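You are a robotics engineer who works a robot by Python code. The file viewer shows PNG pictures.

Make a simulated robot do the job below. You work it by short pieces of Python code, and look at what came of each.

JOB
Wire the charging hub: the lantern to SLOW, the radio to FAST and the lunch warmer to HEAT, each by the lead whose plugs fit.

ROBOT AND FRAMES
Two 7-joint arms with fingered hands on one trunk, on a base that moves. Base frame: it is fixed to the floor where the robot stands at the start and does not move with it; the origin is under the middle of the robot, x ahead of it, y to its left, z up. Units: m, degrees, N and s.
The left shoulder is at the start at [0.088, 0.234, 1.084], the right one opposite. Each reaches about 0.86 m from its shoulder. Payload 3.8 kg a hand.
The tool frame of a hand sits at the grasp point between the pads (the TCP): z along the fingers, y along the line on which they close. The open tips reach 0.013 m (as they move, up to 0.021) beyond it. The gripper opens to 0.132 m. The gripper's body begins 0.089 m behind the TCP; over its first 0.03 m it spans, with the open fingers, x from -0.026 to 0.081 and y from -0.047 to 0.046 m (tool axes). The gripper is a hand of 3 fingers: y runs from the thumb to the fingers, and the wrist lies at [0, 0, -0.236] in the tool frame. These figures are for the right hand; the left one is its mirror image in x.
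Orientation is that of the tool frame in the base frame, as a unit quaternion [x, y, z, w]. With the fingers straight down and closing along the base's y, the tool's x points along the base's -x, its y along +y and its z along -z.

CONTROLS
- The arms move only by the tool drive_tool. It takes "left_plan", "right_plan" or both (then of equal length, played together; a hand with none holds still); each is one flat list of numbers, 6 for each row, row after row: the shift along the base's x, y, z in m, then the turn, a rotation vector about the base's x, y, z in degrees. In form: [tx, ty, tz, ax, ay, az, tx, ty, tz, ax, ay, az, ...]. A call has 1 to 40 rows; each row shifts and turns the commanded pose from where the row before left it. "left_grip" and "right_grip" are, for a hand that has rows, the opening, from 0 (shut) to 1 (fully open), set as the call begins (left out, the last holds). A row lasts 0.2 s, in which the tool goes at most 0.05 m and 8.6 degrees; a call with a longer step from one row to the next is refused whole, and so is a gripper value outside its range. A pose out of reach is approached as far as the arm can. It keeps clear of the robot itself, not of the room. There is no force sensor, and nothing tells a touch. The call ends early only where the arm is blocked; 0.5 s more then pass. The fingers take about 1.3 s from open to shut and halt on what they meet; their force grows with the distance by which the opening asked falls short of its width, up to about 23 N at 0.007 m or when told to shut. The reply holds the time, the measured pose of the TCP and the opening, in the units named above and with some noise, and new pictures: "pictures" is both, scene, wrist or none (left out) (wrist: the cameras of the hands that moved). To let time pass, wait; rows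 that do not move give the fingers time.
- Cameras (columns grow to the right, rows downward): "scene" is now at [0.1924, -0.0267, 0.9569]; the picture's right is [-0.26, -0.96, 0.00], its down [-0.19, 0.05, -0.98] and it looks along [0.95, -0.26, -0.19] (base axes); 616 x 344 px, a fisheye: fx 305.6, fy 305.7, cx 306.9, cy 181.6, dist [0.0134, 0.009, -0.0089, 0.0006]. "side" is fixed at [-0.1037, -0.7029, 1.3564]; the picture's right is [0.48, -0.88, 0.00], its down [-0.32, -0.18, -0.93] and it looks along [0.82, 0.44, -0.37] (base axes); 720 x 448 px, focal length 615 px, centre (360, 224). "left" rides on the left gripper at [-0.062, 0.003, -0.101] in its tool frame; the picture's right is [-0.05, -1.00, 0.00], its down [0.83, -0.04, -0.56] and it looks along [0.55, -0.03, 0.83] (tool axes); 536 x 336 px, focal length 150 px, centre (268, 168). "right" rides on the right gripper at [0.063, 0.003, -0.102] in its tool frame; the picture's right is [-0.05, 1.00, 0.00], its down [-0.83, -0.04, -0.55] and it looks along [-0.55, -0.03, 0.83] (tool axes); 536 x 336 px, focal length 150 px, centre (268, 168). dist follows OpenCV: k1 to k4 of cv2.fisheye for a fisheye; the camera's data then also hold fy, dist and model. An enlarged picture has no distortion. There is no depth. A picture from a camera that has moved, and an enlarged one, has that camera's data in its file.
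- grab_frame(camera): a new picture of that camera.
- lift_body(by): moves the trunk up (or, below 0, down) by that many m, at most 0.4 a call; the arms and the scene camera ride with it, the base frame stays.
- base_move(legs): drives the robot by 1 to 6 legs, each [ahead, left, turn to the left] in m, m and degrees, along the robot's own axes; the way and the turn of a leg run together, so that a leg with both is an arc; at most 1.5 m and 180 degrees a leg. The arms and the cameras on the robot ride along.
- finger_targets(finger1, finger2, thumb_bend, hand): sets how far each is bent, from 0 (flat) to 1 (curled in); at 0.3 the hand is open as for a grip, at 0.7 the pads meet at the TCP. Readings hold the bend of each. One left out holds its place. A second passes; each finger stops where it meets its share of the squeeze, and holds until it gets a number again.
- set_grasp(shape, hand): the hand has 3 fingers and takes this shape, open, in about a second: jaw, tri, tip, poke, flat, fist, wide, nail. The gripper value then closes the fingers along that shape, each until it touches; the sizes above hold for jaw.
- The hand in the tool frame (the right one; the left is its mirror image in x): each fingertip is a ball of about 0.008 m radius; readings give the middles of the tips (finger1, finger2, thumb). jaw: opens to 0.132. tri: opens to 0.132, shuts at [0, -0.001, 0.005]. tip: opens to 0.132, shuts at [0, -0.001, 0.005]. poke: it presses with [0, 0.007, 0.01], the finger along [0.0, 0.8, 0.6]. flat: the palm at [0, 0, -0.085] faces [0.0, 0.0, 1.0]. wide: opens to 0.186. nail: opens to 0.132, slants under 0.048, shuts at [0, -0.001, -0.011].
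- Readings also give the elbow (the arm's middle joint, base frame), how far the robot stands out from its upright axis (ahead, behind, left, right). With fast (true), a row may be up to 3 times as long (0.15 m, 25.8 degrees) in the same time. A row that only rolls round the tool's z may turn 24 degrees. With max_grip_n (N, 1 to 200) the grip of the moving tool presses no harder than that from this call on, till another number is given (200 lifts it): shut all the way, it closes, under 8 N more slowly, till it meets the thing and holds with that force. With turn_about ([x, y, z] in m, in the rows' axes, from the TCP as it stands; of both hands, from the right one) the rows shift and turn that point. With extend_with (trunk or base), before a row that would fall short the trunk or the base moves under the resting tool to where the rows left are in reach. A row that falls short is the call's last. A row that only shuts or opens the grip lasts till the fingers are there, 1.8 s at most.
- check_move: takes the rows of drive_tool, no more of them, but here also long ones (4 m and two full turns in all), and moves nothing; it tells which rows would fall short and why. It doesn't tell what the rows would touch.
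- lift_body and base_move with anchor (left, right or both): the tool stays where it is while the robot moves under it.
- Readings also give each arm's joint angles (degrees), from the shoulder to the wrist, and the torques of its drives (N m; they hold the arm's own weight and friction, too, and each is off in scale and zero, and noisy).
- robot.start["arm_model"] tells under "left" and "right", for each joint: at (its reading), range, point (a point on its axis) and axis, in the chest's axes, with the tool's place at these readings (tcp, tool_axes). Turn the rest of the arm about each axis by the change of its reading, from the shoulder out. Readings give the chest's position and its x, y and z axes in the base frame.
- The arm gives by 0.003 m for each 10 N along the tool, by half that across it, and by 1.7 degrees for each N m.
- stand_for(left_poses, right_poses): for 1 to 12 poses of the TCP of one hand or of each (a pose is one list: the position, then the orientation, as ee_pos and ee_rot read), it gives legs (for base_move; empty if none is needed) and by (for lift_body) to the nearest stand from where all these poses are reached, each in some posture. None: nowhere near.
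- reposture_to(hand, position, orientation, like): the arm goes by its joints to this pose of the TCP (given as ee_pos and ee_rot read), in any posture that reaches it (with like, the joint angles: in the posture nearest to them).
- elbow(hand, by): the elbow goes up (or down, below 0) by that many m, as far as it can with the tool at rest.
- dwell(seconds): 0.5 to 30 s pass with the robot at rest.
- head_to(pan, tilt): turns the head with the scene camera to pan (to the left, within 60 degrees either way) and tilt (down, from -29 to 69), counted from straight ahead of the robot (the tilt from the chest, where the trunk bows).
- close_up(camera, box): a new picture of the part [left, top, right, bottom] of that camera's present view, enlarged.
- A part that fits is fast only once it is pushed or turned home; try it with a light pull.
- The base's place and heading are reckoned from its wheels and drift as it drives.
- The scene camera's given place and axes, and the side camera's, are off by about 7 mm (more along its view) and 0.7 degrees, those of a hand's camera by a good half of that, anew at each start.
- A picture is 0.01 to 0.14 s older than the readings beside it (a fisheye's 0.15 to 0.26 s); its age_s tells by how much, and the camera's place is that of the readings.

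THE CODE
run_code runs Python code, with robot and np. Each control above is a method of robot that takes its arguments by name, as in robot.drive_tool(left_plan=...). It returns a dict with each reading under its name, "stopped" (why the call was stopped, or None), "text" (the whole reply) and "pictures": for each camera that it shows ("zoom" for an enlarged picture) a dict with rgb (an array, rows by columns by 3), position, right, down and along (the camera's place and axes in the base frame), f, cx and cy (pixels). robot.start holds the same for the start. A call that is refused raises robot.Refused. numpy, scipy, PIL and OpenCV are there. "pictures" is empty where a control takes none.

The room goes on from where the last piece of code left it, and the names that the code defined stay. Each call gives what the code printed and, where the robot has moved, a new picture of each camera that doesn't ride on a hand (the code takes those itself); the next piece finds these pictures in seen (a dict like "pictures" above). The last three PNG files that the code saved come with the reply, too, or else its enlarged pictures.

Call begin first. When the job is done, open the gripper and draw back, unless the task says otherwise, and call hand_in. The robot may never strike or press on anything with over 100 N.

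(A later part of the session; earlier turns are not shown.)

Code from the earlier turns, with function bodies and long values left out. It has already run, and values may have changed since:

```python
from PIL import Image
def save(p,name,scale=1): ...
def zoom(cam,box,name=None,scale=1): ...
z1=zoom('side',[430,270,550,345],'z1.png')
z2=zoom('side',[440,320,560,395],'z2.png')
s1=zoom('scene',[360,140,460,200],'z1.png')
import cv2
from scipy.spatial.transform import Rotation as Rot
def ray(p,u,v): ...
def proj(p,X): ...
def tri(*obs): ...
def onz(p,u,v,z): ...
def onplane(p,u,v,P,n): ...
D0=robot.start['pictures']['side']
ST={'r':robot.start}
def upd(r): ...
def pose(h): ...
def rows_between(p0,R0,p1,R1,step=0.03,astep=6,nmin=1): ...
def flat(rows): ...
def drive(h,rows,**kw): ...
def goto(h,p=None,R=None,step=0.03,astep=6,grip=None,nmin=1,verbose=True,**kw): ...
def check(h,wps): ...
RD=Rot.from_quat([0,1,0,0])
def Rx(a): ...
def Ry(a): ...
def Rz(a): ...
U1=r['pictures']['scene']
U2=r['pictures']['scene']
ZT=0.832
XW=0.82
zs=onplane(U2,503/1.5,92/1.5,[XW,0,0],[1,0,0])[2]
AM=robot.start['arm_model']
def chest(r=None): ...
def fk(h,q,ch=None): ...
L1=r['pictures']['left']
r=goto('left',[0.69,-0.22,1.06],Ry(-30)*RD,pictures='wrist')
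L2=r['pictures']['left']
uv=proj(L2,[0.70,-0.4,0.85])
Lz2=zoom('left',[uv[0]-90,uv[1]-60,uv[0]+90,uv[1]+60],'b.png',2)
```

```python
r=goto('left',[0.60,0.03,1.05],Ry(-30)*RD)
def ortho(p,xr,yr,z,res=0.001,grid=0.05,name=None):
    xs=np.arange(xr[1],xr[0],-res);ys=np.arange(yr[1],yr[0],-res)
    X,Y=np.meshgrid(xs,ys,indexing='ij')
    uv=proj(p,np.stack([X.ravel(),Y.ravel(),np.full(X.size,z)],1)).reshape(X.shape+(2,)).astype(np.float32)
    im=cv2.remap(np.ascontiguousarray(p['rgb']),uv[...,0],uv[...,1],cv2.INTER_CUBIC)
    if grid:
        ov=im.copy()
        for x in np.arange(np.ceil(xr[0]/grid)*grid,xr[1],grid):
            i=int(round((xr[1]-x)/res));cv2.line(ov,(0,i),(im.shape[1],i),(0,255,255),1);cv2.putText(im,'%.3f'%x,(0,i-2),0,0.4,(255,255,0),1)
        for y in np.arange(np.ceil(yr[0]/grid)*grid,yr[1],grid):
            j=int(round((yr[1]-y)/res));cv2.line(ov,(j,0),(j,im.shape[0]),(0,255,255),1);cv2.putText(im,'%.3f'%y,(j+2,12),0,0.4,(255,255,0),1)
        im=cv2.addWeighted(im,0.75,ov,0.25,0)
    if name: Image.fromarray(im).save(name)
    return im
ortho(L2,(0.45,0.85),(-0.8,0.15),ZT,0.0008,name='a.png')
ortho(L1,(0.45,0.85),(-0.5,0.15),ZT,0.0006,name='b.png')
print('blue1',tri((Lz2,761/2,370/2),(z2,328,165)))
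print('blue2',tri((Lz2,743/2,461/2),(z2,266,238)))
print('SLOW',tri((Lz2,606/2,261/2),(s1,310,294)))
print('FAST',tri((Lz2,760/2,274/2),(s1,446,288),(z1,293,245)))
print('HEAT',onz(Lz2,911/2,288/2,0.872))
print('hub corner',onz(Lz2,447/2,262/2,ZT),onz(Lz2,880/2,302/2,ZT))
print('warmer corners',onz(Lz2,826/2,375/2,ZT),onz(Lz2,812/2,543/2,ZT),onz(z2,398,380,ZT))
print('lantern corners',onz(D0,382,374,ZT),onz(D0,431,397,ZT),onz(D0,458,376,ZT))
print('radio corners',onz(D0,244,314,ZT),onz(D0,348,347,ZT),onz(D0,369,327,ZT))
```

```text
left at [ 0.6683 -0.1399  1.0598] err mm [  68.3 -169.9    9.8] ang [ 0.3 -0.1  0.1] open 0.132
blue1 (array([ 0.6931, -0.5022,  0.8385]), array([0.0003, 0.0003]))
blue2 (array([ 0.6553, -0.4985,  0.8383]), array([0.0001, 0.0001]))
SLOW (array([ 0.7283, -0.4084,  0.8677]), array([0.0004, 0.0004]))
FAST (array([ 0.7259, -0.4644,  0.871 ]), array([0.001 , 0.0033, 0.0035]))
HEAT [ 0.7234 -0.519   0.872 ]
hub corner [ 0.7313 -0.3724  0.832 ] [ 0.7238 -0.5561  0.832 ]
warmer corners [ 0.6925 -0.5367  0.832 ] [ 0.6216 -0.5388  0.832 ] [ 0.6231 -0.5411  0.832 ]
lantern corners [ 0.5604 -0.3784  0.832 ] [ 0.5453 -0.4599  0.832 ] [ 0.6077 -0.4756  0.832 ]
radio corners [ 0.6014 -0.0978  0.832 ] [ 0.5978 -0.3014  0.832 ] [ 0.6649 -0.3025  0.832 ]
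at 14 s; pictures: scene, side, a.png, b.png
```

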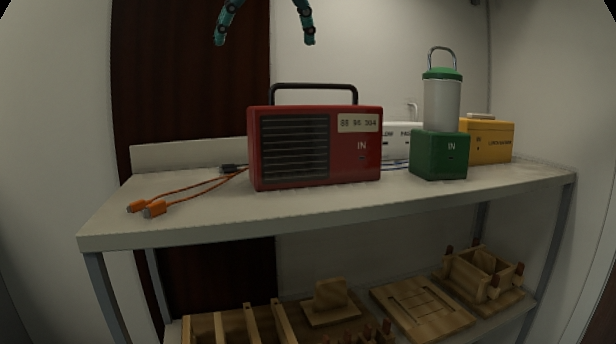

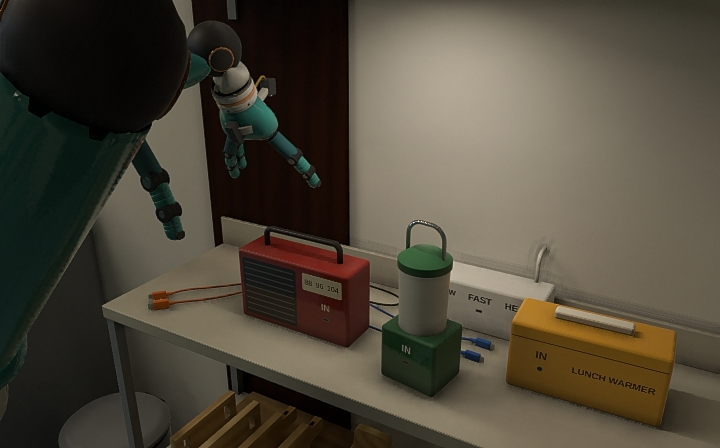

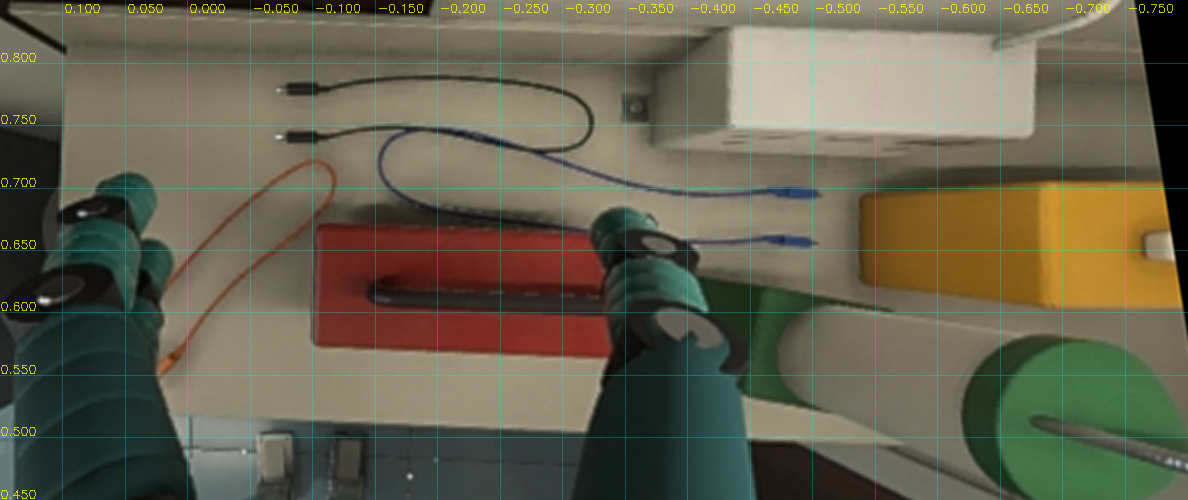

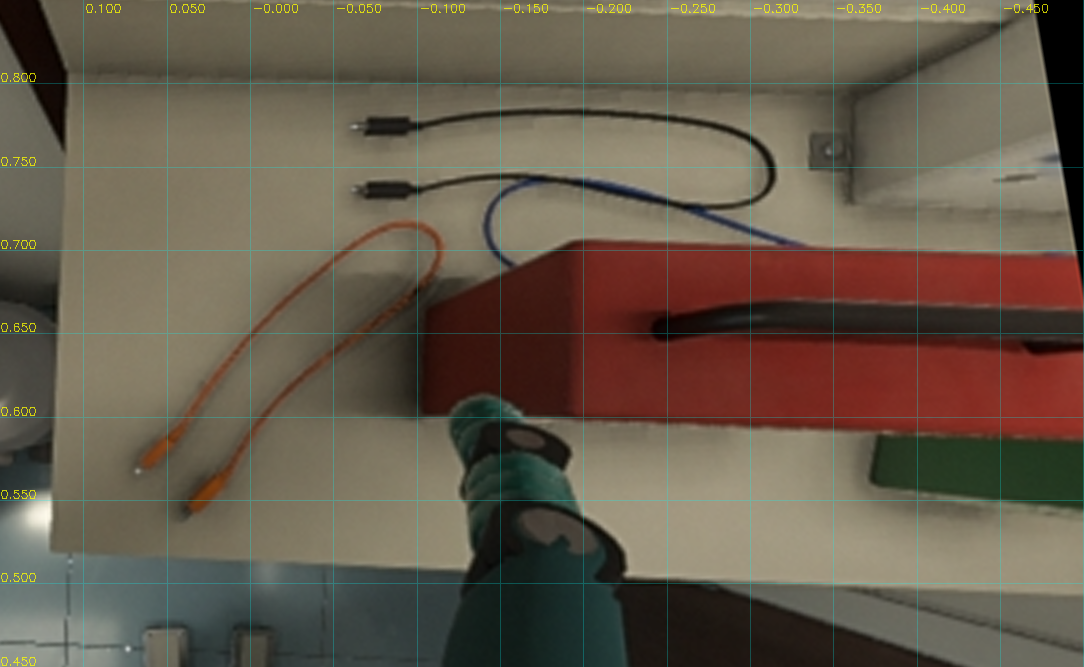

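```python
print(ST['r']['text'])
print(check('left',[([0.62,-0.10,1.06],Ry(-30)*RD),([0.55,0.03,1.05],Ry(-30)*RD)]))
```

```text
time: 14.1
left_ee_pos: [0.6683, -0.1399, 1.0598]
left_ee_rot: [0.0, 0.966, 0.003, 0.26]
left_opening: 0.132
left_shape: jaw
left_bend: [0.3, 0.3, 0.3]
left_fingertips: [[-0.0119, 0.0745, 0.0056], [0.0127, 0.0744, 0.0047], [-0.0004, -0.075, 0.0041]]
left_joint angles: [143.1, -6.1, -73.9, 1.2, -99.8, 82.3, -51.9]
left_joint torques: [17.64, 7.45, -1.65, -0.65, -0.26, -0.41, -0.1]
left_elbow: [0.3106, 0.0168, 1.177]
left hand out of reach, approached as far as the arm can: row 1 (row 1: joint 4 at its end (1 is at the shoulder); short by 0.024 m and 0.0 degrees)
right_ee_pos: [0.3096, -0.2027, 1.1205]
right_ee_rot: [0.001, 1.0, 0.001, 0.001]
right_opening: 0.1317
right_shape: jaw
right_bend: [0.3, 0.3, 0.3]
right_fingertips: [[0.0122, 0.0741, 0.005], [-0.0117, 0.0735, 0.005], [0.0006, -0.0745, 0.0035]]
right_joint angles: [25.7, 140.8, 40.4, 115.4, -31.4, 92.1, 143.8]
right_joint torques: [5.59, 5.12, 2.82, -4.61, 0.05, 0.01, 0.07]
right_elbow: [0.1243, -0.4342, 1.317]
left joints allow a turn about the tool's z of: [130.0, -220.0]
trunk travel left (down, up): [-0.375, 0.107]
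robot x, y, heading: [-0.0031, 0.0011, -0.1]
stands out: [0.693, 0.28, 0.317, 0.51]
chest position: [0.0398, 0.0016, 1.0765]
chest axes: [[0.8943, 0.0, -0.4475], [0.0, 1.0, -0.0001], [0.4475, 0.0001, 0.8943]]
head pan, tilt: [-20.0, 14.9]
left hand would fall short: row 1, 2 (row 1: joint 4 at its end (1 is at the shoulder); short by 0.062 m and 0.0 degrees; another posture of the arm reaches the last pose; with extend_with the robot looks for a place from which the rows are in reach)
left fingertips at the last pose, as now bent (base frame): [[0.564, 0.102, 1.05], [0.543, 0.102, 1.038], [0.553, -0.047, 1.045]]
at 14 s; pictures: scene, side
```

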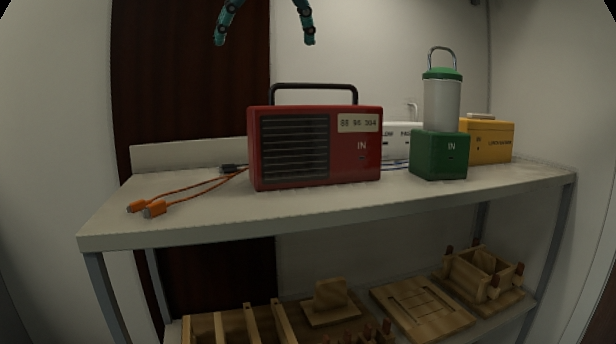

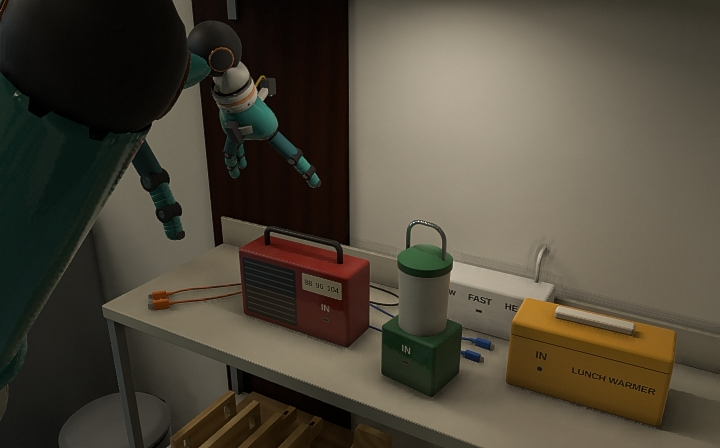

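```python
from scipy.optimize import least_squares
def ik(h,P,R,q0,ch=None,w=0.0005,margin=2):
    rg=np.array(AM[h]['range']);q0=np.clip(np.array(q0,float),rg[:,0]+margin+.01,rg[:,1]-margin-.01)
    def f(q):
        p,r,_,_=fk(h,q,ch)
        return np.r_[(p-P)*10,(r*R.inv()).as_rotvec()*2,w*np.radians(q-q0)*10]
    s=least_squares(f,q0,bounds=(rg[:,0]+margin,rg[:,1]-margin),x_scale=30)
    p,r,_,_=fk(h,s.x,ch)
    return s.x,np.linalg.norm(p-P),(r*R.inv()).magnitude()*57.3
def jpath(h,q1,n=8):
    q0=np.array(ST['r'][h+'_joint angles'])
    for t in np.linspace(0,1,n):
        p,r,pts,_=fk(h,q0+(np.array(q1)-q0)*t);print('tcp',p,'z',r.as_matrix()[:,2],'wrist',pts[5],'elbow',pts[3])
Pt=np.array([0.62,-0.08,1.08])
q,e,ea=ik('left',Pt,Ry(-30)*RD,[140,20,-74,60,-100,82,-35]);print(q,e,ea)
jpath('left',q)
```

```text
[138.8496  26.6567 -75.6241  64.4206 -97.9825  90.1353 -22.2159] 4.685002590085076e-07 0.00013649164705273984
tcp [ 0.668  -0.1391  1.0597] z [ 0.5028  0.0054 -0.8644] wrist [ 0.5491 -0.1404  1.2639] elbow [0.3106 0.0181 1.1781]
tcp [ 0.6686 -0.1403  1.0679] z [ 0.5002 -0.0075 -0.8659] wrist [ 0.5504 -0.1385  1.2725] elbow [0.3256 0.0387 1.1861]
tcp [ 0.6666 -0.138   1.0746] z [ 0.4981 -0.0161 -0.867 ] wrist [ 0.5488 -0.1343  1.2795] elbow [0.339  0.0605 1.1934]
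tcp [ 0.6621 -0.1325  1.0796] z [ 0.4967 -0.0206 -0.8677] wrist [ 0.5446 -0.1277  1.2846] elbow [0.3507 0.0836 1.1999]
tcp [ 0.655  -0.1238  1.0827] z [ 0.4962 -0.021  -0.868 ] wrist [ 0.5377 -0.1188  1.2878] elbow [0.3607 0.1077 1.2056]
tcp [ 0.6456 -0.112   1.0838] z [ 0.4966 -0.0176 -0.8678] wrist [ 0.5282 -0.1079  1.2889] elbow [0.3688 0.1326 1.2104]
tcp [ 0.6339 -0.0974  1.0829] z [ 0.4978 -0.0105 -0.8672] wrist [ 0.5162 -0.0949  1.2879] elbow [0.375  0.1582 1.2145]
tcp [ 0.62 -0.08  1.08] z [ 0.5    0.    -0.866] wrist [ 0.5018 -0.08    1.2847] elbow [0.3792 0.1843 1.2178]
at 14 s; pictures: none, as the robot has not moved
```

```python
def repost(h,P,R,like=None):
    kw={} if like is None else {'like':[float(x) for x in like]}
    r=upd(robot.reposture_to(hand=h,position=[float(x) for x in P],orientation=[float(x) for x in R.as_quat()],**kw))
    print(h,'at',r[h+'_ee_pos'],r[h+'_joint angles'],'elbow',r[h+'_elbow']);return r
r=repost('left',Pt,Ry(-30)*RD,q)
r=goto('left',[0.52,0.08,1.03],Ry(-30)*RD)
print(r['text'])
```

```text
left at [0.6198, -0.0793, 1.0797] [138.3, 27.1, -74.0, 65.3, -99.4, 91.2, -22.2] elbow [0.3819, 0.1873, 1.2137]
left at [0.5219 0.0793 1.0274] err mm [ 1.9 -0.7 -2.6] ang [-0.   0.1  0.1] open 0.132
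time: 18.3
left_ee_pos: [0.5219, 0.0793, 1.0274]
left_ee_rot: [-0.001, 0.966, 0.0, 0.258]
left_opening: 0.132
left_shape: jaw
left_bend: [0.3, 0.3, 0.3]
left_fingertips: [[-0.0119, 0.0745, 0.0056], [0.0127, 0.0744, 0.0047], [-0.0004, -0.075, 0.0041]]
left_joint angles: [129.9, 60.2, -71.9, 115.7, -96.3, 92.0, -5.3]
left_joint torques: [14.37, 1.18, 4.59, -2.53, -0.31, -0.06, -0.15]
left_elbow: [0.3587, 0.3746, 1.1991]
right_ee_pos: [0.3095, -0.2028, 1.1205]
right_ee_rot: [0.001, 1.0, 0.001, 0.001]
right_opening: 0.1317
right_shape: jaw
right_bend: [0.3, 0.3, 0.3]
right_fingertips: [[0.0122, 0.0741, 0.005], [-0.0117, 0.0735, 0.005], [0.0006, -0.0745, 0.0035]]
right_joint angles: [26.0, 140.8, 40.5, 115.2, -31.3, 92.4, 143.9]
right_joint torques: [5.33, 5.67, 2.83, -4.71, 0.04, 0.04, 0.08]
right_elbow: [0.123, -0.4351, 1.3178]
left joints allow a turn about the tool's z of: [160.0, -180.0]
trunk travel left (down, up): [-0.375, 0.107]
robot x, y, heading: [-0.0031, 0.0011, -0.1]
stands out: [0.545, 0.28, 0.433, 0.51]
chest position: [0.0404, -0.0001, 1.0739]
chest axes: [[0.8928, 0.0, -0.4505], [0.0, 1.0, 0.0001], [0.4505, -0.0001, 0.8928]]
head pan, tilt: [-20.0, 14.9]
at 18 s; pictures: scene, side
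```

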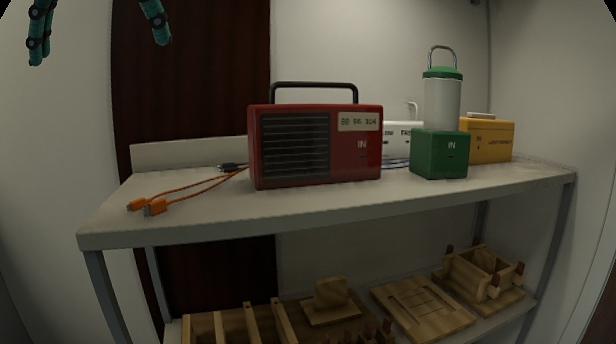

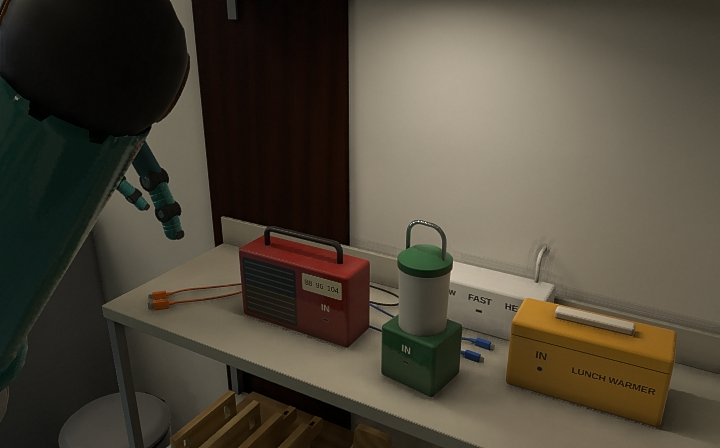

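```python
print('toes',tri((L1,505/2,450/2),(L2,464/2,460/2)),onz(L1,505/2,450/2,0.05),'knee',tri((L1,495/2,507/2),(L2,440/2,517/2)))
r=goto('left',[0.42,0.0,0.97],RD)
r=upd(robot.head_to(pan=0,tilt=-29))
ims=[]
for sh in ['jaw','tri','tip','nail']:
    r=upd(robot.set_grasp(shape=sh,hand='left'));print(sh,r['left_opening'],r['left_fingertips'],r['left_bend'])
    r=drive('left',[[0]*6],left_grip=0.1,pictures='both');print(sh,r['left_opening'],r['left_fingertips'],r['left_bend'])
    uv=proj(r['pictures']['scene'],pose('left')[0]+[0,0,0.04])
    a=zoom('scene',[uv[0]-80,uv[1]-80,uv[0]+80,uv[1]+80])['rgb']
    b=zoom('left',[188,100,348,260])['rgb']
    ims.append(np.vstack([cv2.resize(a,(400,400)),cv2.resize(b,(400,400))]))
Image.fromarray(np.hstack(ims)).save('a.png')
```

```text
toes (array([ 0.0903,  0.0994, -0.0018]), array([0.0009, 0.0009])) [0.1131 0.0963 0.05  ] knee (array([0.0643, 0.1032, 0.3047]), array([0.0002, 0.0002]))
left at [ 0.4182 -0.0024  0.9715] err mm [-1.8 -2.4  1.5] ang [0.  0.2 0.3] open 0.132
jaw 0.132 [[-0.0119, 0.0745, 0.0056], [0.0127, 0.0744, 0.0047], [-0.0004, -0.075, 0.0041]] [0.3, 0.3, 0.3]
jaw 0.013 [[-0.0125, 0.0132, 0.0055], [0.0117, 0.0142, 0.0049], [0.0005, -0.0158, 0.0038]] [0.66, 0.66, 0.66]
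tri 0.1314 [[-0.0118, 0.073, 0.0065], [0.0123, 0.0728, 0.0058], [0.0, -0.0727, 0.0048]] [0.3, 0.3, 0.32]
tri 0.0118 [[-0.0122, 0.0142, 0.0049], [0.0122, 0.0144, 0.0055], [0.0002, -0.0169, 0.0043]] [0.66, 0.66, 0.66]
tip 0.132 [[-0.0115, 0.072, 0.0063], [0.0118, 0.072, 0.0054], [0.0002, -0.0721, 0.0048]] [0.31, 0.31, 0.32]
tip 0.011 [[-0.0115, 0.009, 0.0032], [0.0114, 0.009, 0.003], [0.0001, -0.0108, 0.0022]] [0.7, 0.7, 0.67]
nail 0.132 [[-0.012, 0.0718, 0.0058], [0.012, 0.0721, 0.0059], [0.0006, -0.0742, 0.0056]] [0.31, 0.31, 0.31]
nail 0.0141 [[-0.0116, 0.0142, -0.0118], [0.0124, 0.014, -0.0115], [0.0004, -0.0163, -0.012]] [0.72, 0.72, 0.56]
at 36 s; pictures: scene, side, a.png
```

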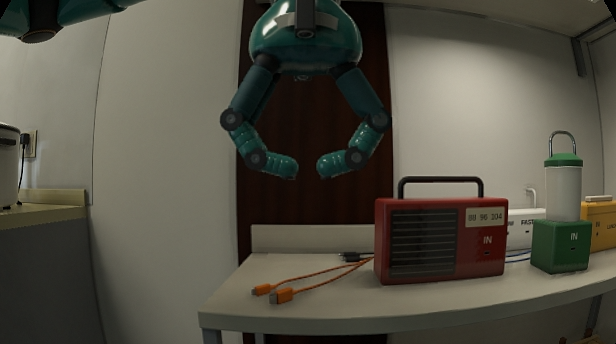

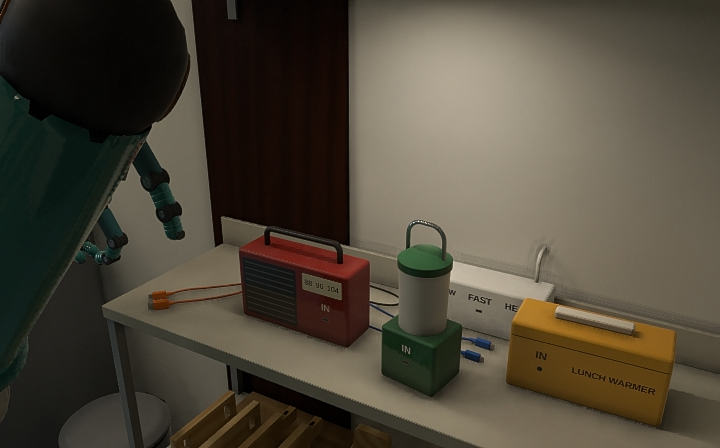

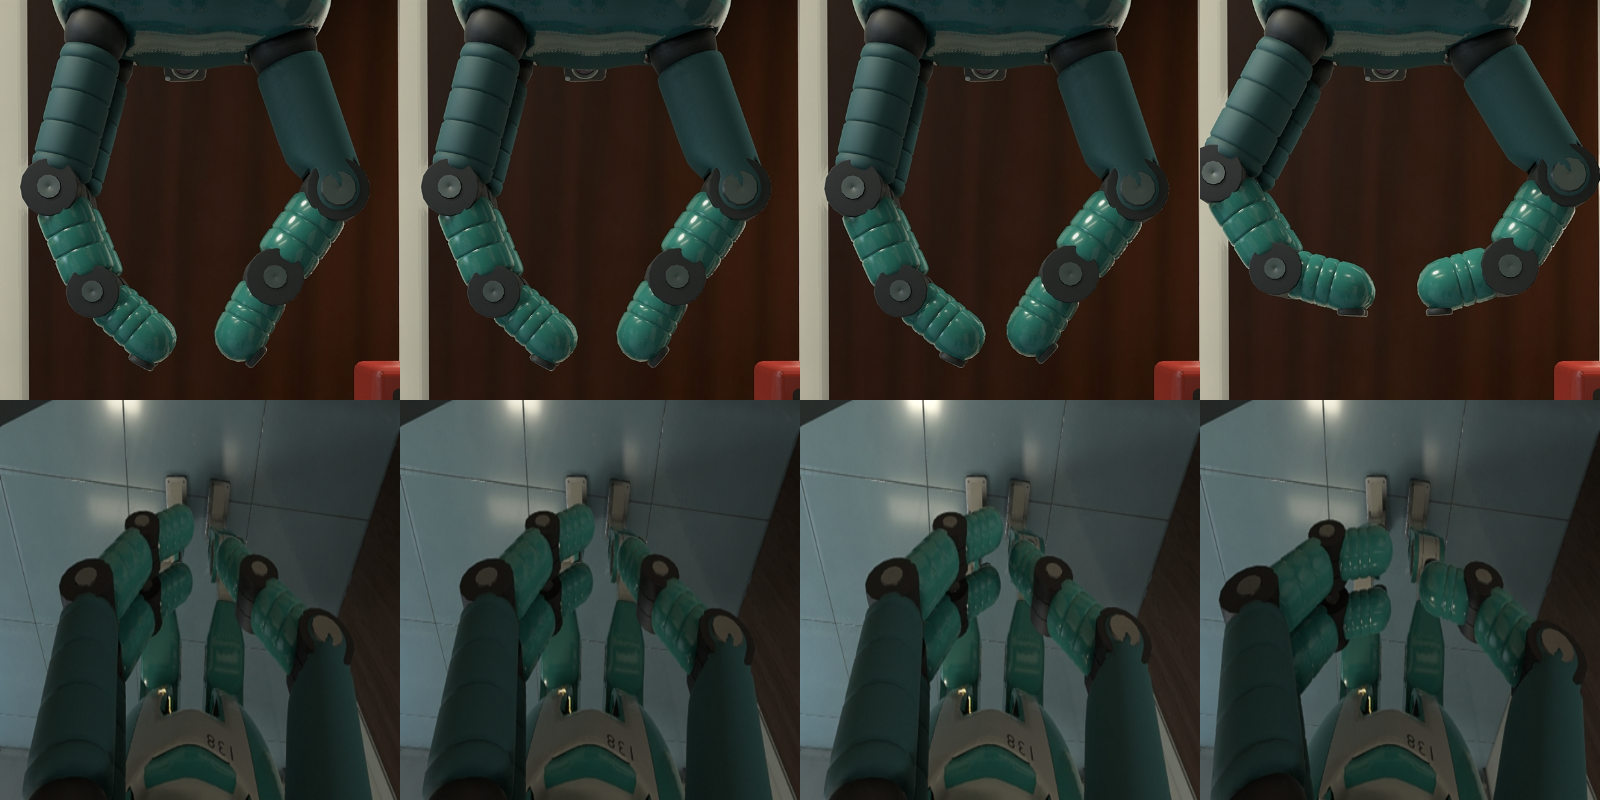

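```python
r=upd(robot.set_grasp(shape='jaw',hand='left'))
r=goto('left',[0.45,0.10,1.0],RD)
def Rlean(a):  # right hand, camera on top, fingers lean forward by a from straight down
    return Ry(-a)*Rz(180)*RD
print(Rlean(55).as_matrix())
Pt=np.array([0.50,-0.27,1.10])
for q0 in ([120,60,70,115,90,60,0],[90,60,40,115,90,60,0],[60,100,40,115,-31,60,-30]):
    q,e,ea=ik('right',Pt,Rlean(50),q0);print(q,e,ea,fk('right',q)[2][3])
q,e,ea=ik('right',Pt,Rlean(50),[120,60,70,115,90,60,0])
jpath('right',q)
```

```text
left at [0.4499 0.1005 1.001 ] err mm [-0.1  0.5  1. ] ang [-0.1  0.1 -0.3] open 0.1318
[[ 0.5736 -0.      0.8192]
 [-0.     -1.      0.    ]
 [ 0.8192 -0.     -0.5736]]
[168.     -14.8596 113.0167 140.6396 111.3231  83.4611 170.    ] 0.017838851855056216 8.488151211737794 [ 0.2457 -0.0074  1.2583]
[ 129.1025  -19.914    66.8089  135.6661  113.5331  113.     -161.4295] 3.8093972827710486e-06 0.001876734254849683 [ 0.3261 -0.0146  1.0966]
[ 33.9544 126.6251  21.3448 130.0699 -91.9113  59.8002 -22.5781] 1.54359981377055e-06 0.0007505497184640168 [ 0.1228 -0.4958  1.2523]
tcp [ 0.3107 -0.2038  1.1192] z [ 0.0025  0.0011 -1.    ] wrist [ 0.3101 -0.204   1.3555] elbow [ 0.1232 -0.4336  1.3134]
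tcp [ 0.1733 -0.1673  1.2097] z [-0.0206  0.5316 -0.8467] wrist [ 0.1781 -0.2929  1.4098] elbow [ 0.104 -0.517  1.226]
tcp [ 0.0111 -0.2304  1.2247] z [-0.2758  0.7148 -0.6427] wrist [ 0.0762 -0.3994  1.3766] elbow [ 0.158  -0.5467  1.1295]
tcp [-0.0708 -0.3596  1.1315] z [-0.5159  0.5482 -0.6583] wrist [ 0.0511 -0.4892  1.2871] elbow [ 0.2609 -0.5097  1.0749]
tcp [-0.0007 -0.4725  0.9964] z [-0.4613  0.2344 -0.8557] wrist [ 0.1083 -0.528   1.1987] elbow [ 0.36   -0.4106  1.0878]
tcp [ 0.188  -0.4991  0.9237] z [-0.0775  0.0002 -0.997 ] wrist [ 0.2063 -0.4992  1.1593] elbow [ 0.4009 -0.2722  1.1542]
tcp [ 0.386  -0.4237  0.9649] z [ 0.4306 -0.0463 -0.9013] wrist [ 0.2842 -0.4128  1.178 ] elbow [ 0.3572 -0.1272  1.2286]
tcp [ 0.4945 -0.2826  1.0886] z [ 0.8175  0.0702 -0.5716] wrist [ 0.3013 -0.2992  1.2238] elbow [ 0.2457 -0.0074  1.2583]
at 38 s; pictures: scene, side
```

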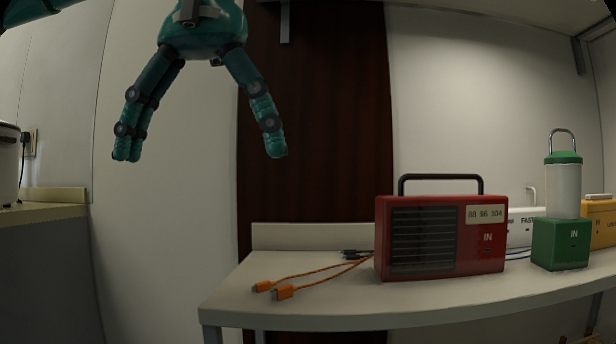

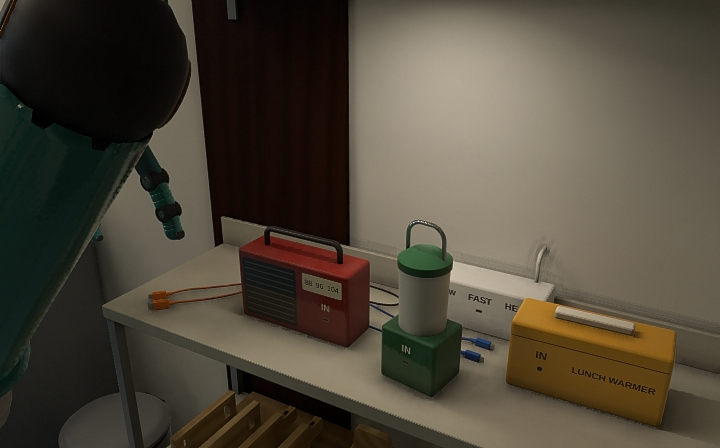

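```python
for q0 in ([123,52,-65,107,-73,100,-5],[70,70,-40,115,-100,60,-5],[40,60,-20,115,-120,60,-5]):
    q,e,ea=ik('right',Pt,Rlean(50),q0);print(q,e,ea,fk('right',q)[2][3])
q,e,ea=ik('right',Pt,Rlean(50),[70,70,-40,115,-100,60,-5])
jpath('right',q)
for P in ([0.71,-0.26,0.871],[0.6,-0.1,0.871],[0.6,-0.43,0.871]):
    q2,e,ea=ik('right',np.array(P),Rlean(55),q);print(q2,e,ea,fk('right',q2)[2][3])
```

```text
[ 121.6689  102.1584  -58.4613  135.4356 -100.4335   79.6872  -23.3603] 1.4479537998878468e-06 0.0006709232225468869 [ 0.1826 -0.5265  1.1805]
[  93.8979   95.8272  -25.8057  134.094  -101.7533   88.1945  -25.1599] 6.217405099017966e-07 0.00027604123782792243 [ 0.2091 -0.5268  1.145 ]
[  84.5451   86.541   -11.5528  133.5088 -105.2174   98.304   -27.647 ] 1.3958183991131469e-06 0.0006146425394118666 [ 0.2416 -0.5187  1.1048]
tcp [ 0.3107 -0.2038  1.1192] z [ 0.0025  0.0011 -1.    ] wrist [ 0.3101 -0.204   1.3555] elbow [ 0.1232 -0.4336  1.3134]
tcp [ 0.338  -0.2521  1.1184] z [ 0.1523 -0.0129 -0.9882] wrist [ 0.3019 -0.249   1.352 ] elbow [ 0.1057 -0.4658  1.2894]
tcp [ 0.3632 -0.2915  1.1131] z [ 0.2778 -0.0278 -0.9602] wrist [ 0.2974 -0.285   1.34  ] elbow [ 0.0987 -0.4937  1.2601]
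tcp [ 0.389  -0.3184  1.1044] z [ 0.3858 -0.04   -0.9217] wrist [ 0.2977 -0.309   1.3222] elbow [ 0.103  -0.5158  1.2286]
tcp [ 0.4168 -0.3302  1.0954] z [ 0.4841 -0.0467 -0.8738] wrist [ 0.3024 -0.3192  1.3019] elbow [ 0.118  -0.5308  1.1984]
tcp [ 0.4463 -0.3257  1.0897] z [ 0.5789 -0.0448 -0.8141] wrist [ 0.3095 -0.3153  1.2821] elbow [ 0.1423 -0.5379  1.1727]
tcp [ 0.4752 -0.3053  1.0906] z [ 0.6734 -0.0308 -0.7386] wrist [ 0.3161 -0.2981  1.2652] elbow [ 0.1737 -0.5366  1.1542]
tcp [ 0.5  -0.27  1.1 ] z [ 0.766   0.     -0.6428] wrist [ 0.319  -0.2701  1.252 ] elbow [ 0.2091 -0.5268  1.145 ]
[  77.2217   66.6997  -47.5578  101.9308 -147.9103   60.0838  -28.5508] 1.2927863097748746e-06 0.00047056629380294644 [ 0.3018 -0.4681  0.9968]
[  85.9835   51.6901  -59.6263  121.754  -159.2164   90.4486   -8.2955] 1.3920699626679298e-06 0.0007607787947040152 [ 0.355  -0.3933  0.9774]
[  55.0512  104.3815  -46.1856  115.1665 -145.5393   29.8931  -15.0497] 2.4253196067443553e-06 0.001527146450717519 [ 0.1569 -0.5485  1.1213]
at 38 s; pictures: none, as the robot has not moved
```

```python
r=repost('right',Pt,Rlean(50),q)
FP={}
for b in [0.4,0.5,0.55,0.6,0.65,0.7,0.75,0.8,0.9,1.0]:
    r=upd(robot.finger_targets(finger1=b,finger2=b,thumb_bend=0.3,hand='right'));FP[('f',b)]=r['right_fingertips'];print('f',b,r['right_fingertips'][:2],r['right_bend'])
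r=upd(robot.finger_targets(finger1=0.3,finger2=0.3,hand='right'))
for b in [0.4,0.5,0.55,0.6,0.65,0.7,0.75,0.8,0.9]:
    r=upd(robot.finger_targets(thumb_bend=b,hand='right'));FP[('t',b)]=r['right_fingertips'];print('t',b,r['right_fingertips'][2],r['right_bend'])
r=upd(robot.finger_targets(finger1=0.66,finger2=0.55,thumb_bend=0.66,hand='right'));print(r['text'])
p=robot.grab_frame(camera='right')['pictures']['right'];save(p,'a.png',2)
```

```text
right at [0.4997, -0.2698, 1.0989] [91.1, 95.5, -24.5, 134.6, -102.6, 87.8, -25.1] elbow [0.2081, -0.5302, 1.1489]
f 0.4 [[0.0121, 0.0589, 0.0052], [-0.0119, 0.0594, 0.0056]] [0.39, 0.39, 0.31]
f 0.5 [[0.0123, 0.0415, 0.0064], [-0.0114, 0.041, 0.0048]] [0.5, 0.5, 0.31]
f 0.55 [[0.0121, 0.033, 0.0053], [-0.012, 0.033, 0.006]] [0.55, 0.55, 0.27]
f 0.6 [[0.0116, 0.0248, 0.0064], [-0.0112, 0.0238, 0.0054]] [0.6, 0.6, 0.24]
f 0.65 [[0.0121, 0.0154, 0.0067], [-0.0116, 0.0161, 0.005]] [0.65, 0.65, 0.31]
f 0.7 [[0.0127, 0.0079, 0.0049], [-0.0117, 0.0083, 0.0044]] [0.7, 0.7, 0.26]
f 0.75 [[0.0112, -0.0008, -0.001], [-0.0121, -0.0008, -0.0005]] [0.75, 0.75, 0.31]
f 0.8 [[0.0122, -0.0085, -0.0079], [-0.0121, -0.0084, -0.0078]] [0.8, 0.8, 0.29]
f 0.9 [[0.012, -0.0181, -0.0248], [-0.0124, -0.0181, -0.025]] [0.9, 0.9, 0.24]
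f 1.0 [[0.0121, -0.0218, -0.0425], [-0.0112, -0.0219, -0.0437]] [0.99, 0.99, 0.21]
t 0.4 [0.0002, -0.0589, 0.0043] [0.47, 0.47, 0.42]
t 0.5 [0.0001, -0.0417, 0.0037] [0.33, 0.33, 0.45]
t 0.55 [0.0003, -0.0315, 0.0034] [0.3, 0.3, 0.55]
t 0.6 [-0.0002, -0.0239, 0.0026] [0.3, 0.3, 0.6]
t 0.65 [0.0, -0.0176, 0.004] [0.3, 0.3, 0.66]
t 0.7 [0.0, -0.0091, 0.0047] [0.3, 0.3, 0.7]
t 0.75 [0.0004, 0.0007, -0.0009] [0.3, 0.3, 0.75]
t 0.8 [0.0003, 0.0064, -0.006] [0.3, 0.3, 0.79]
t 0.9 [-0.0009, 0.0203, -0.0198] [0.3, 0.3, 0.89]
time: 64.2
left_ee_pos: [0.4499, 0.1007, 1.0015]
left_ee_rot: [0.002, 1.0, 0.0, -0.001]
left_opening: 0.1318
left_shape: jaw
left_bend: [0.3, 0.3, 0.3]
left_fingertips: [[-0.0122, 0.0736, 0.0048], [0.0116, 0.0735, 0.0057], [0.0007, -0.0747, 0.0036]]
left_joint angles: [124.8, 60.5, -68.2, 107.4, -70.3, 99.2, -12.6]
left_joint torques: [15.09, 1.85, 4.52, -2.34, 0.11, -0.04, -0.12]
left_elbow: [0.3594, 0.3801, 1.183]
right_ee_pos: [0.4996, -0.2699, 1.099]
right_ee_rot: [0.907, 0.001, 0.421, 0.0]
right_opening: 0.0262
right_shape: fingers
right_bend: [0.59, 0.48, 0.66]
right_fingertips: [[0.012, 0.0244, 0.0107], [-0.012, 0.0418, 0.0088], [-0.0001, -0.0156, 0.0041]]
right_joint angles: [91.0, 95.6, -24.4, 134.6, -102.5, 87.7, -25.0]
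right_joint torques: [8.44, 5.96, 4.51, -2.63, -0.59, -0.28, 0.06]
right_elbow: [0.2045, -0.5282, 1.1462]
trunk travel left (down, up): [-0.375, 0.107]
robot x, y, heading: [-0.0031, 0.0011, -0.1]
stands out: [0.537, 0.28, 0.442, 0.593]
chest position: [0.0405, 0.0007, 1.0757]
chest axes: [[0.8937, 0.0, -0.4486], [0.0, 1.0, 0.0], [0.4486, 0.0, 0.8937]]
head pan, tilt: [0.0, 0.0]
at 64 s; pictures: scene, side, a.png
```

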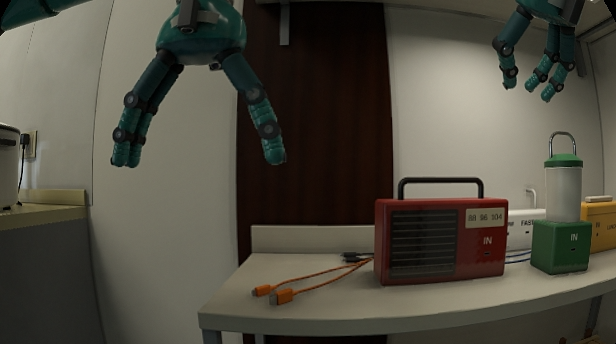

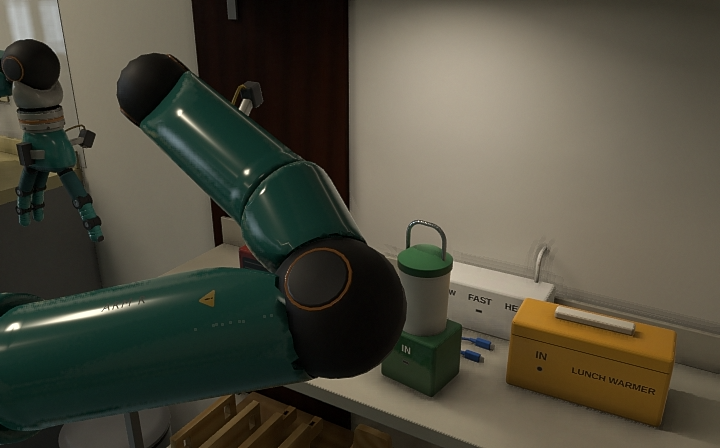

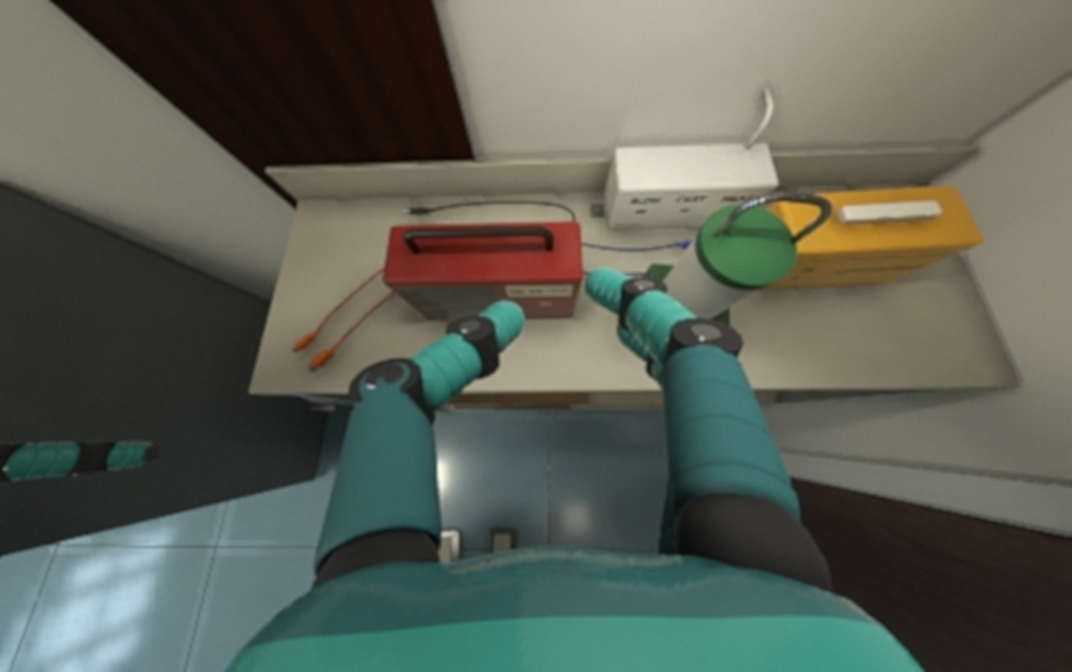

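```python
def fing(h='right',**kw):
    r=upd(robot.finger_targets(hand=h,**kw));print(h,'bend',r[h+'_bend'],'tips',(np.array(r[h+'_fingertips'])*1000).round(1).tolist());return r
r=fing(finger1=0.66,finger2=0.55,thumb_bend=0.66)
r=fing(finger1=0.60,finger2=0.50,thumb_bend=0.60)
r=fing(finger1=0.75,finger2=0.50,thumb_bend=0.75)
p=zoom('right',[218,110,318,200],'a.png',1.5)
r=fing(finger1=0.60,finger2=0.50,thumb_bend=0.60)
r=upd(robot.head_to(pan=-38,tilt=-15))
p=r['pictures']['scene']
uv=proj(p,[0.728,-0.408,0.87]);zoom('scene',[uv[0]-22,uv[1]-22,uv[0]+34,uv[1]+22],'b.png',1.5)
uv=proj(p,[0.595,-0.267,0.87]);zoom('scene',[uv[0]-25,uv[1]-25,uv[0]+25,uv[1]+25],'c.png',1.5)
```

```text
right bend [0.66, 0.55, 0.66] tips [[11.8, 14.5, 6.4], [-12.5, 32.6, 6.1], [-0.1, -15.6, 4.1]]
right bend [0.6, 0.5, 0.6] tips [[11.5, 25.6, 5.9], [-12.5, 39.9, 5.5], [0.1, -24.2, 3.6]]
right bend [0.73, 0.5, 0.72] tips [[11.6, 4.2, 1.2], [-12.5, 39.9, 5.5], [0.4, -3.7, 0.6]]
right bend [0.6, 0.5, 0.6] tips [[11.8, 24.2, 5.6], [-12.5, 39.9, 5.5], [-0.6, -25.3, 3.7]]
at 69 s; pictures: scene, side, a.png, b.png, c.png
```

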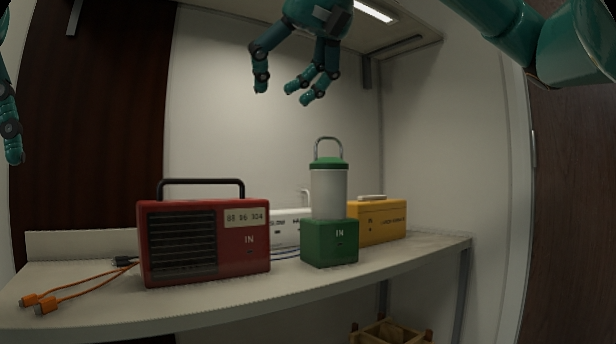

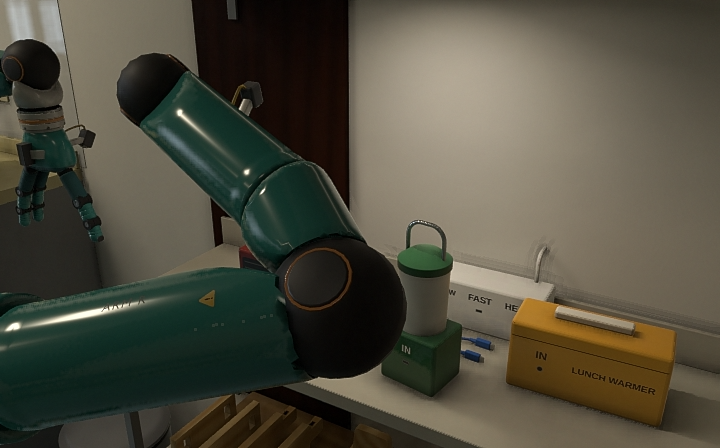

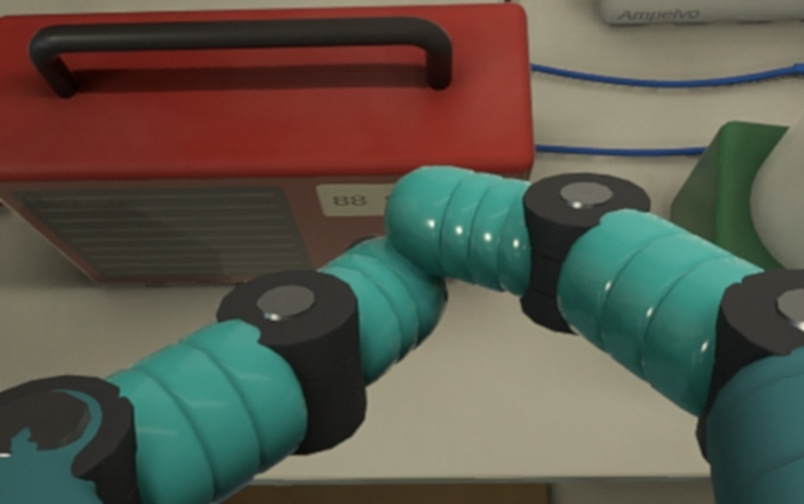

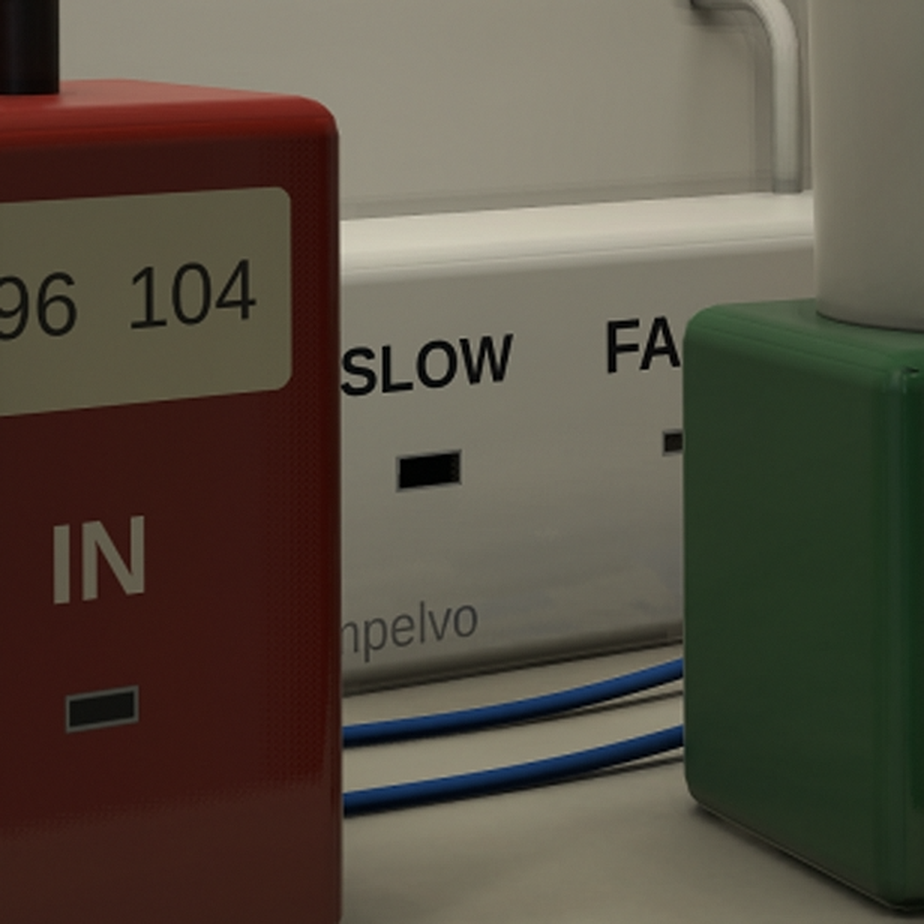

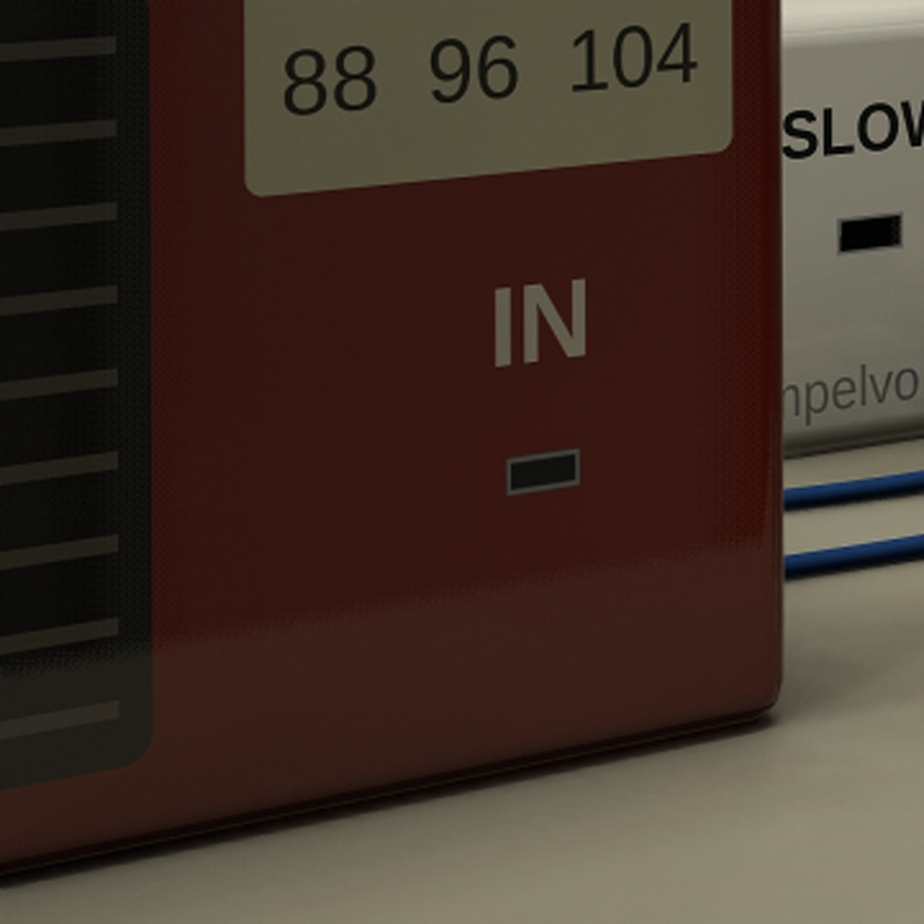

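```python
r=upd(robot.set_grasp(shape='jaw',hand='right'))
r=upd(robot.base_move(legs=[[-0.08,-0.18,0]]))
print(r['text'])
r=upd(robot.head_to(pan=-20,tilt=-12));S1=r['pictures']['scene']
R1=robot.grab_frame(camera='right')['pictures']['right'];save(R1,'a.png',2)
uv=proj(S1,[0.587,-0.426,0.94]);Sz=zoom('scene',[uv[0]-90,uv[1]-90,uv[0]+90,uv[1]+90],'b.png',1.5)
Dz=zoom('side',[270,210,590,410],'c.png',1.5)
```

```text
time: 72.9
left_ee_pos: [0.3697, -0.0815, 1.0011]
left_ee_rot: [0.004, 1.0, 0.001, -0.001]
left_opening: 0.1318
left_shape: jaw
left_bend: [0.3, 0.3, 0.3]
left_fingertips: [[-0.0122, 0.0736, 0.0048], [0.0116, 0.0735, 0.0057], [0.0007, -0.0747, 0.0036]]
left_joint angles: [124.8, 60.5, -68.2, 107.4, -70.3, 99.2, -12.6]
left_joint torques: [14.83, 2.38, 4.55, -1.67, 0.05, -0.04, -0.09]
left_elbow: [0.2823, 0.1998, 1.1787]
right_ee_pos: [0.4209, -0.4532, 1.0993]
right_ee_rot: [0.906, 0.0, 0.422, 0.0]
right_opening: 0.1306
right_shape: jaw
right_bend: [0.3, 0.3, 0.31]
right_fingertips: [[0.0126, 0.0741, 0.0052], [-0.0126, 0.0739, 0.0049], [-0.0002, -0.0748, 0.0042]]
right_joint angles: [91.1, 95.4, -24.5, 134.5, -102.5, 87.9, -25.0]
right_joint torques: [8.56, 5.71, 4.54, -2.61, -0.56, -0.36, 0.06]
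right_elbow: [0.1289, -0.7122, 1.1458]
trunk travel left (down, up): [-0.376, 0.106]
robot x, y, heading: [-0.0792, -0.1815, -0.1]
stands out: [0.537, 0.28, 0.442, 0.593]
chest position: [-0.0382, -0.1808, 1.075]
chest axes: [[0.8938, -0.0019, -0.4485], [0.0022, 1.0, 0.0003], [0.4485, -0.0013, 0.8938]]
head pan, tilt: [-38.0, 0.0]
at 74 s; pictures: scene, side, a.png, b.png, c.png
```

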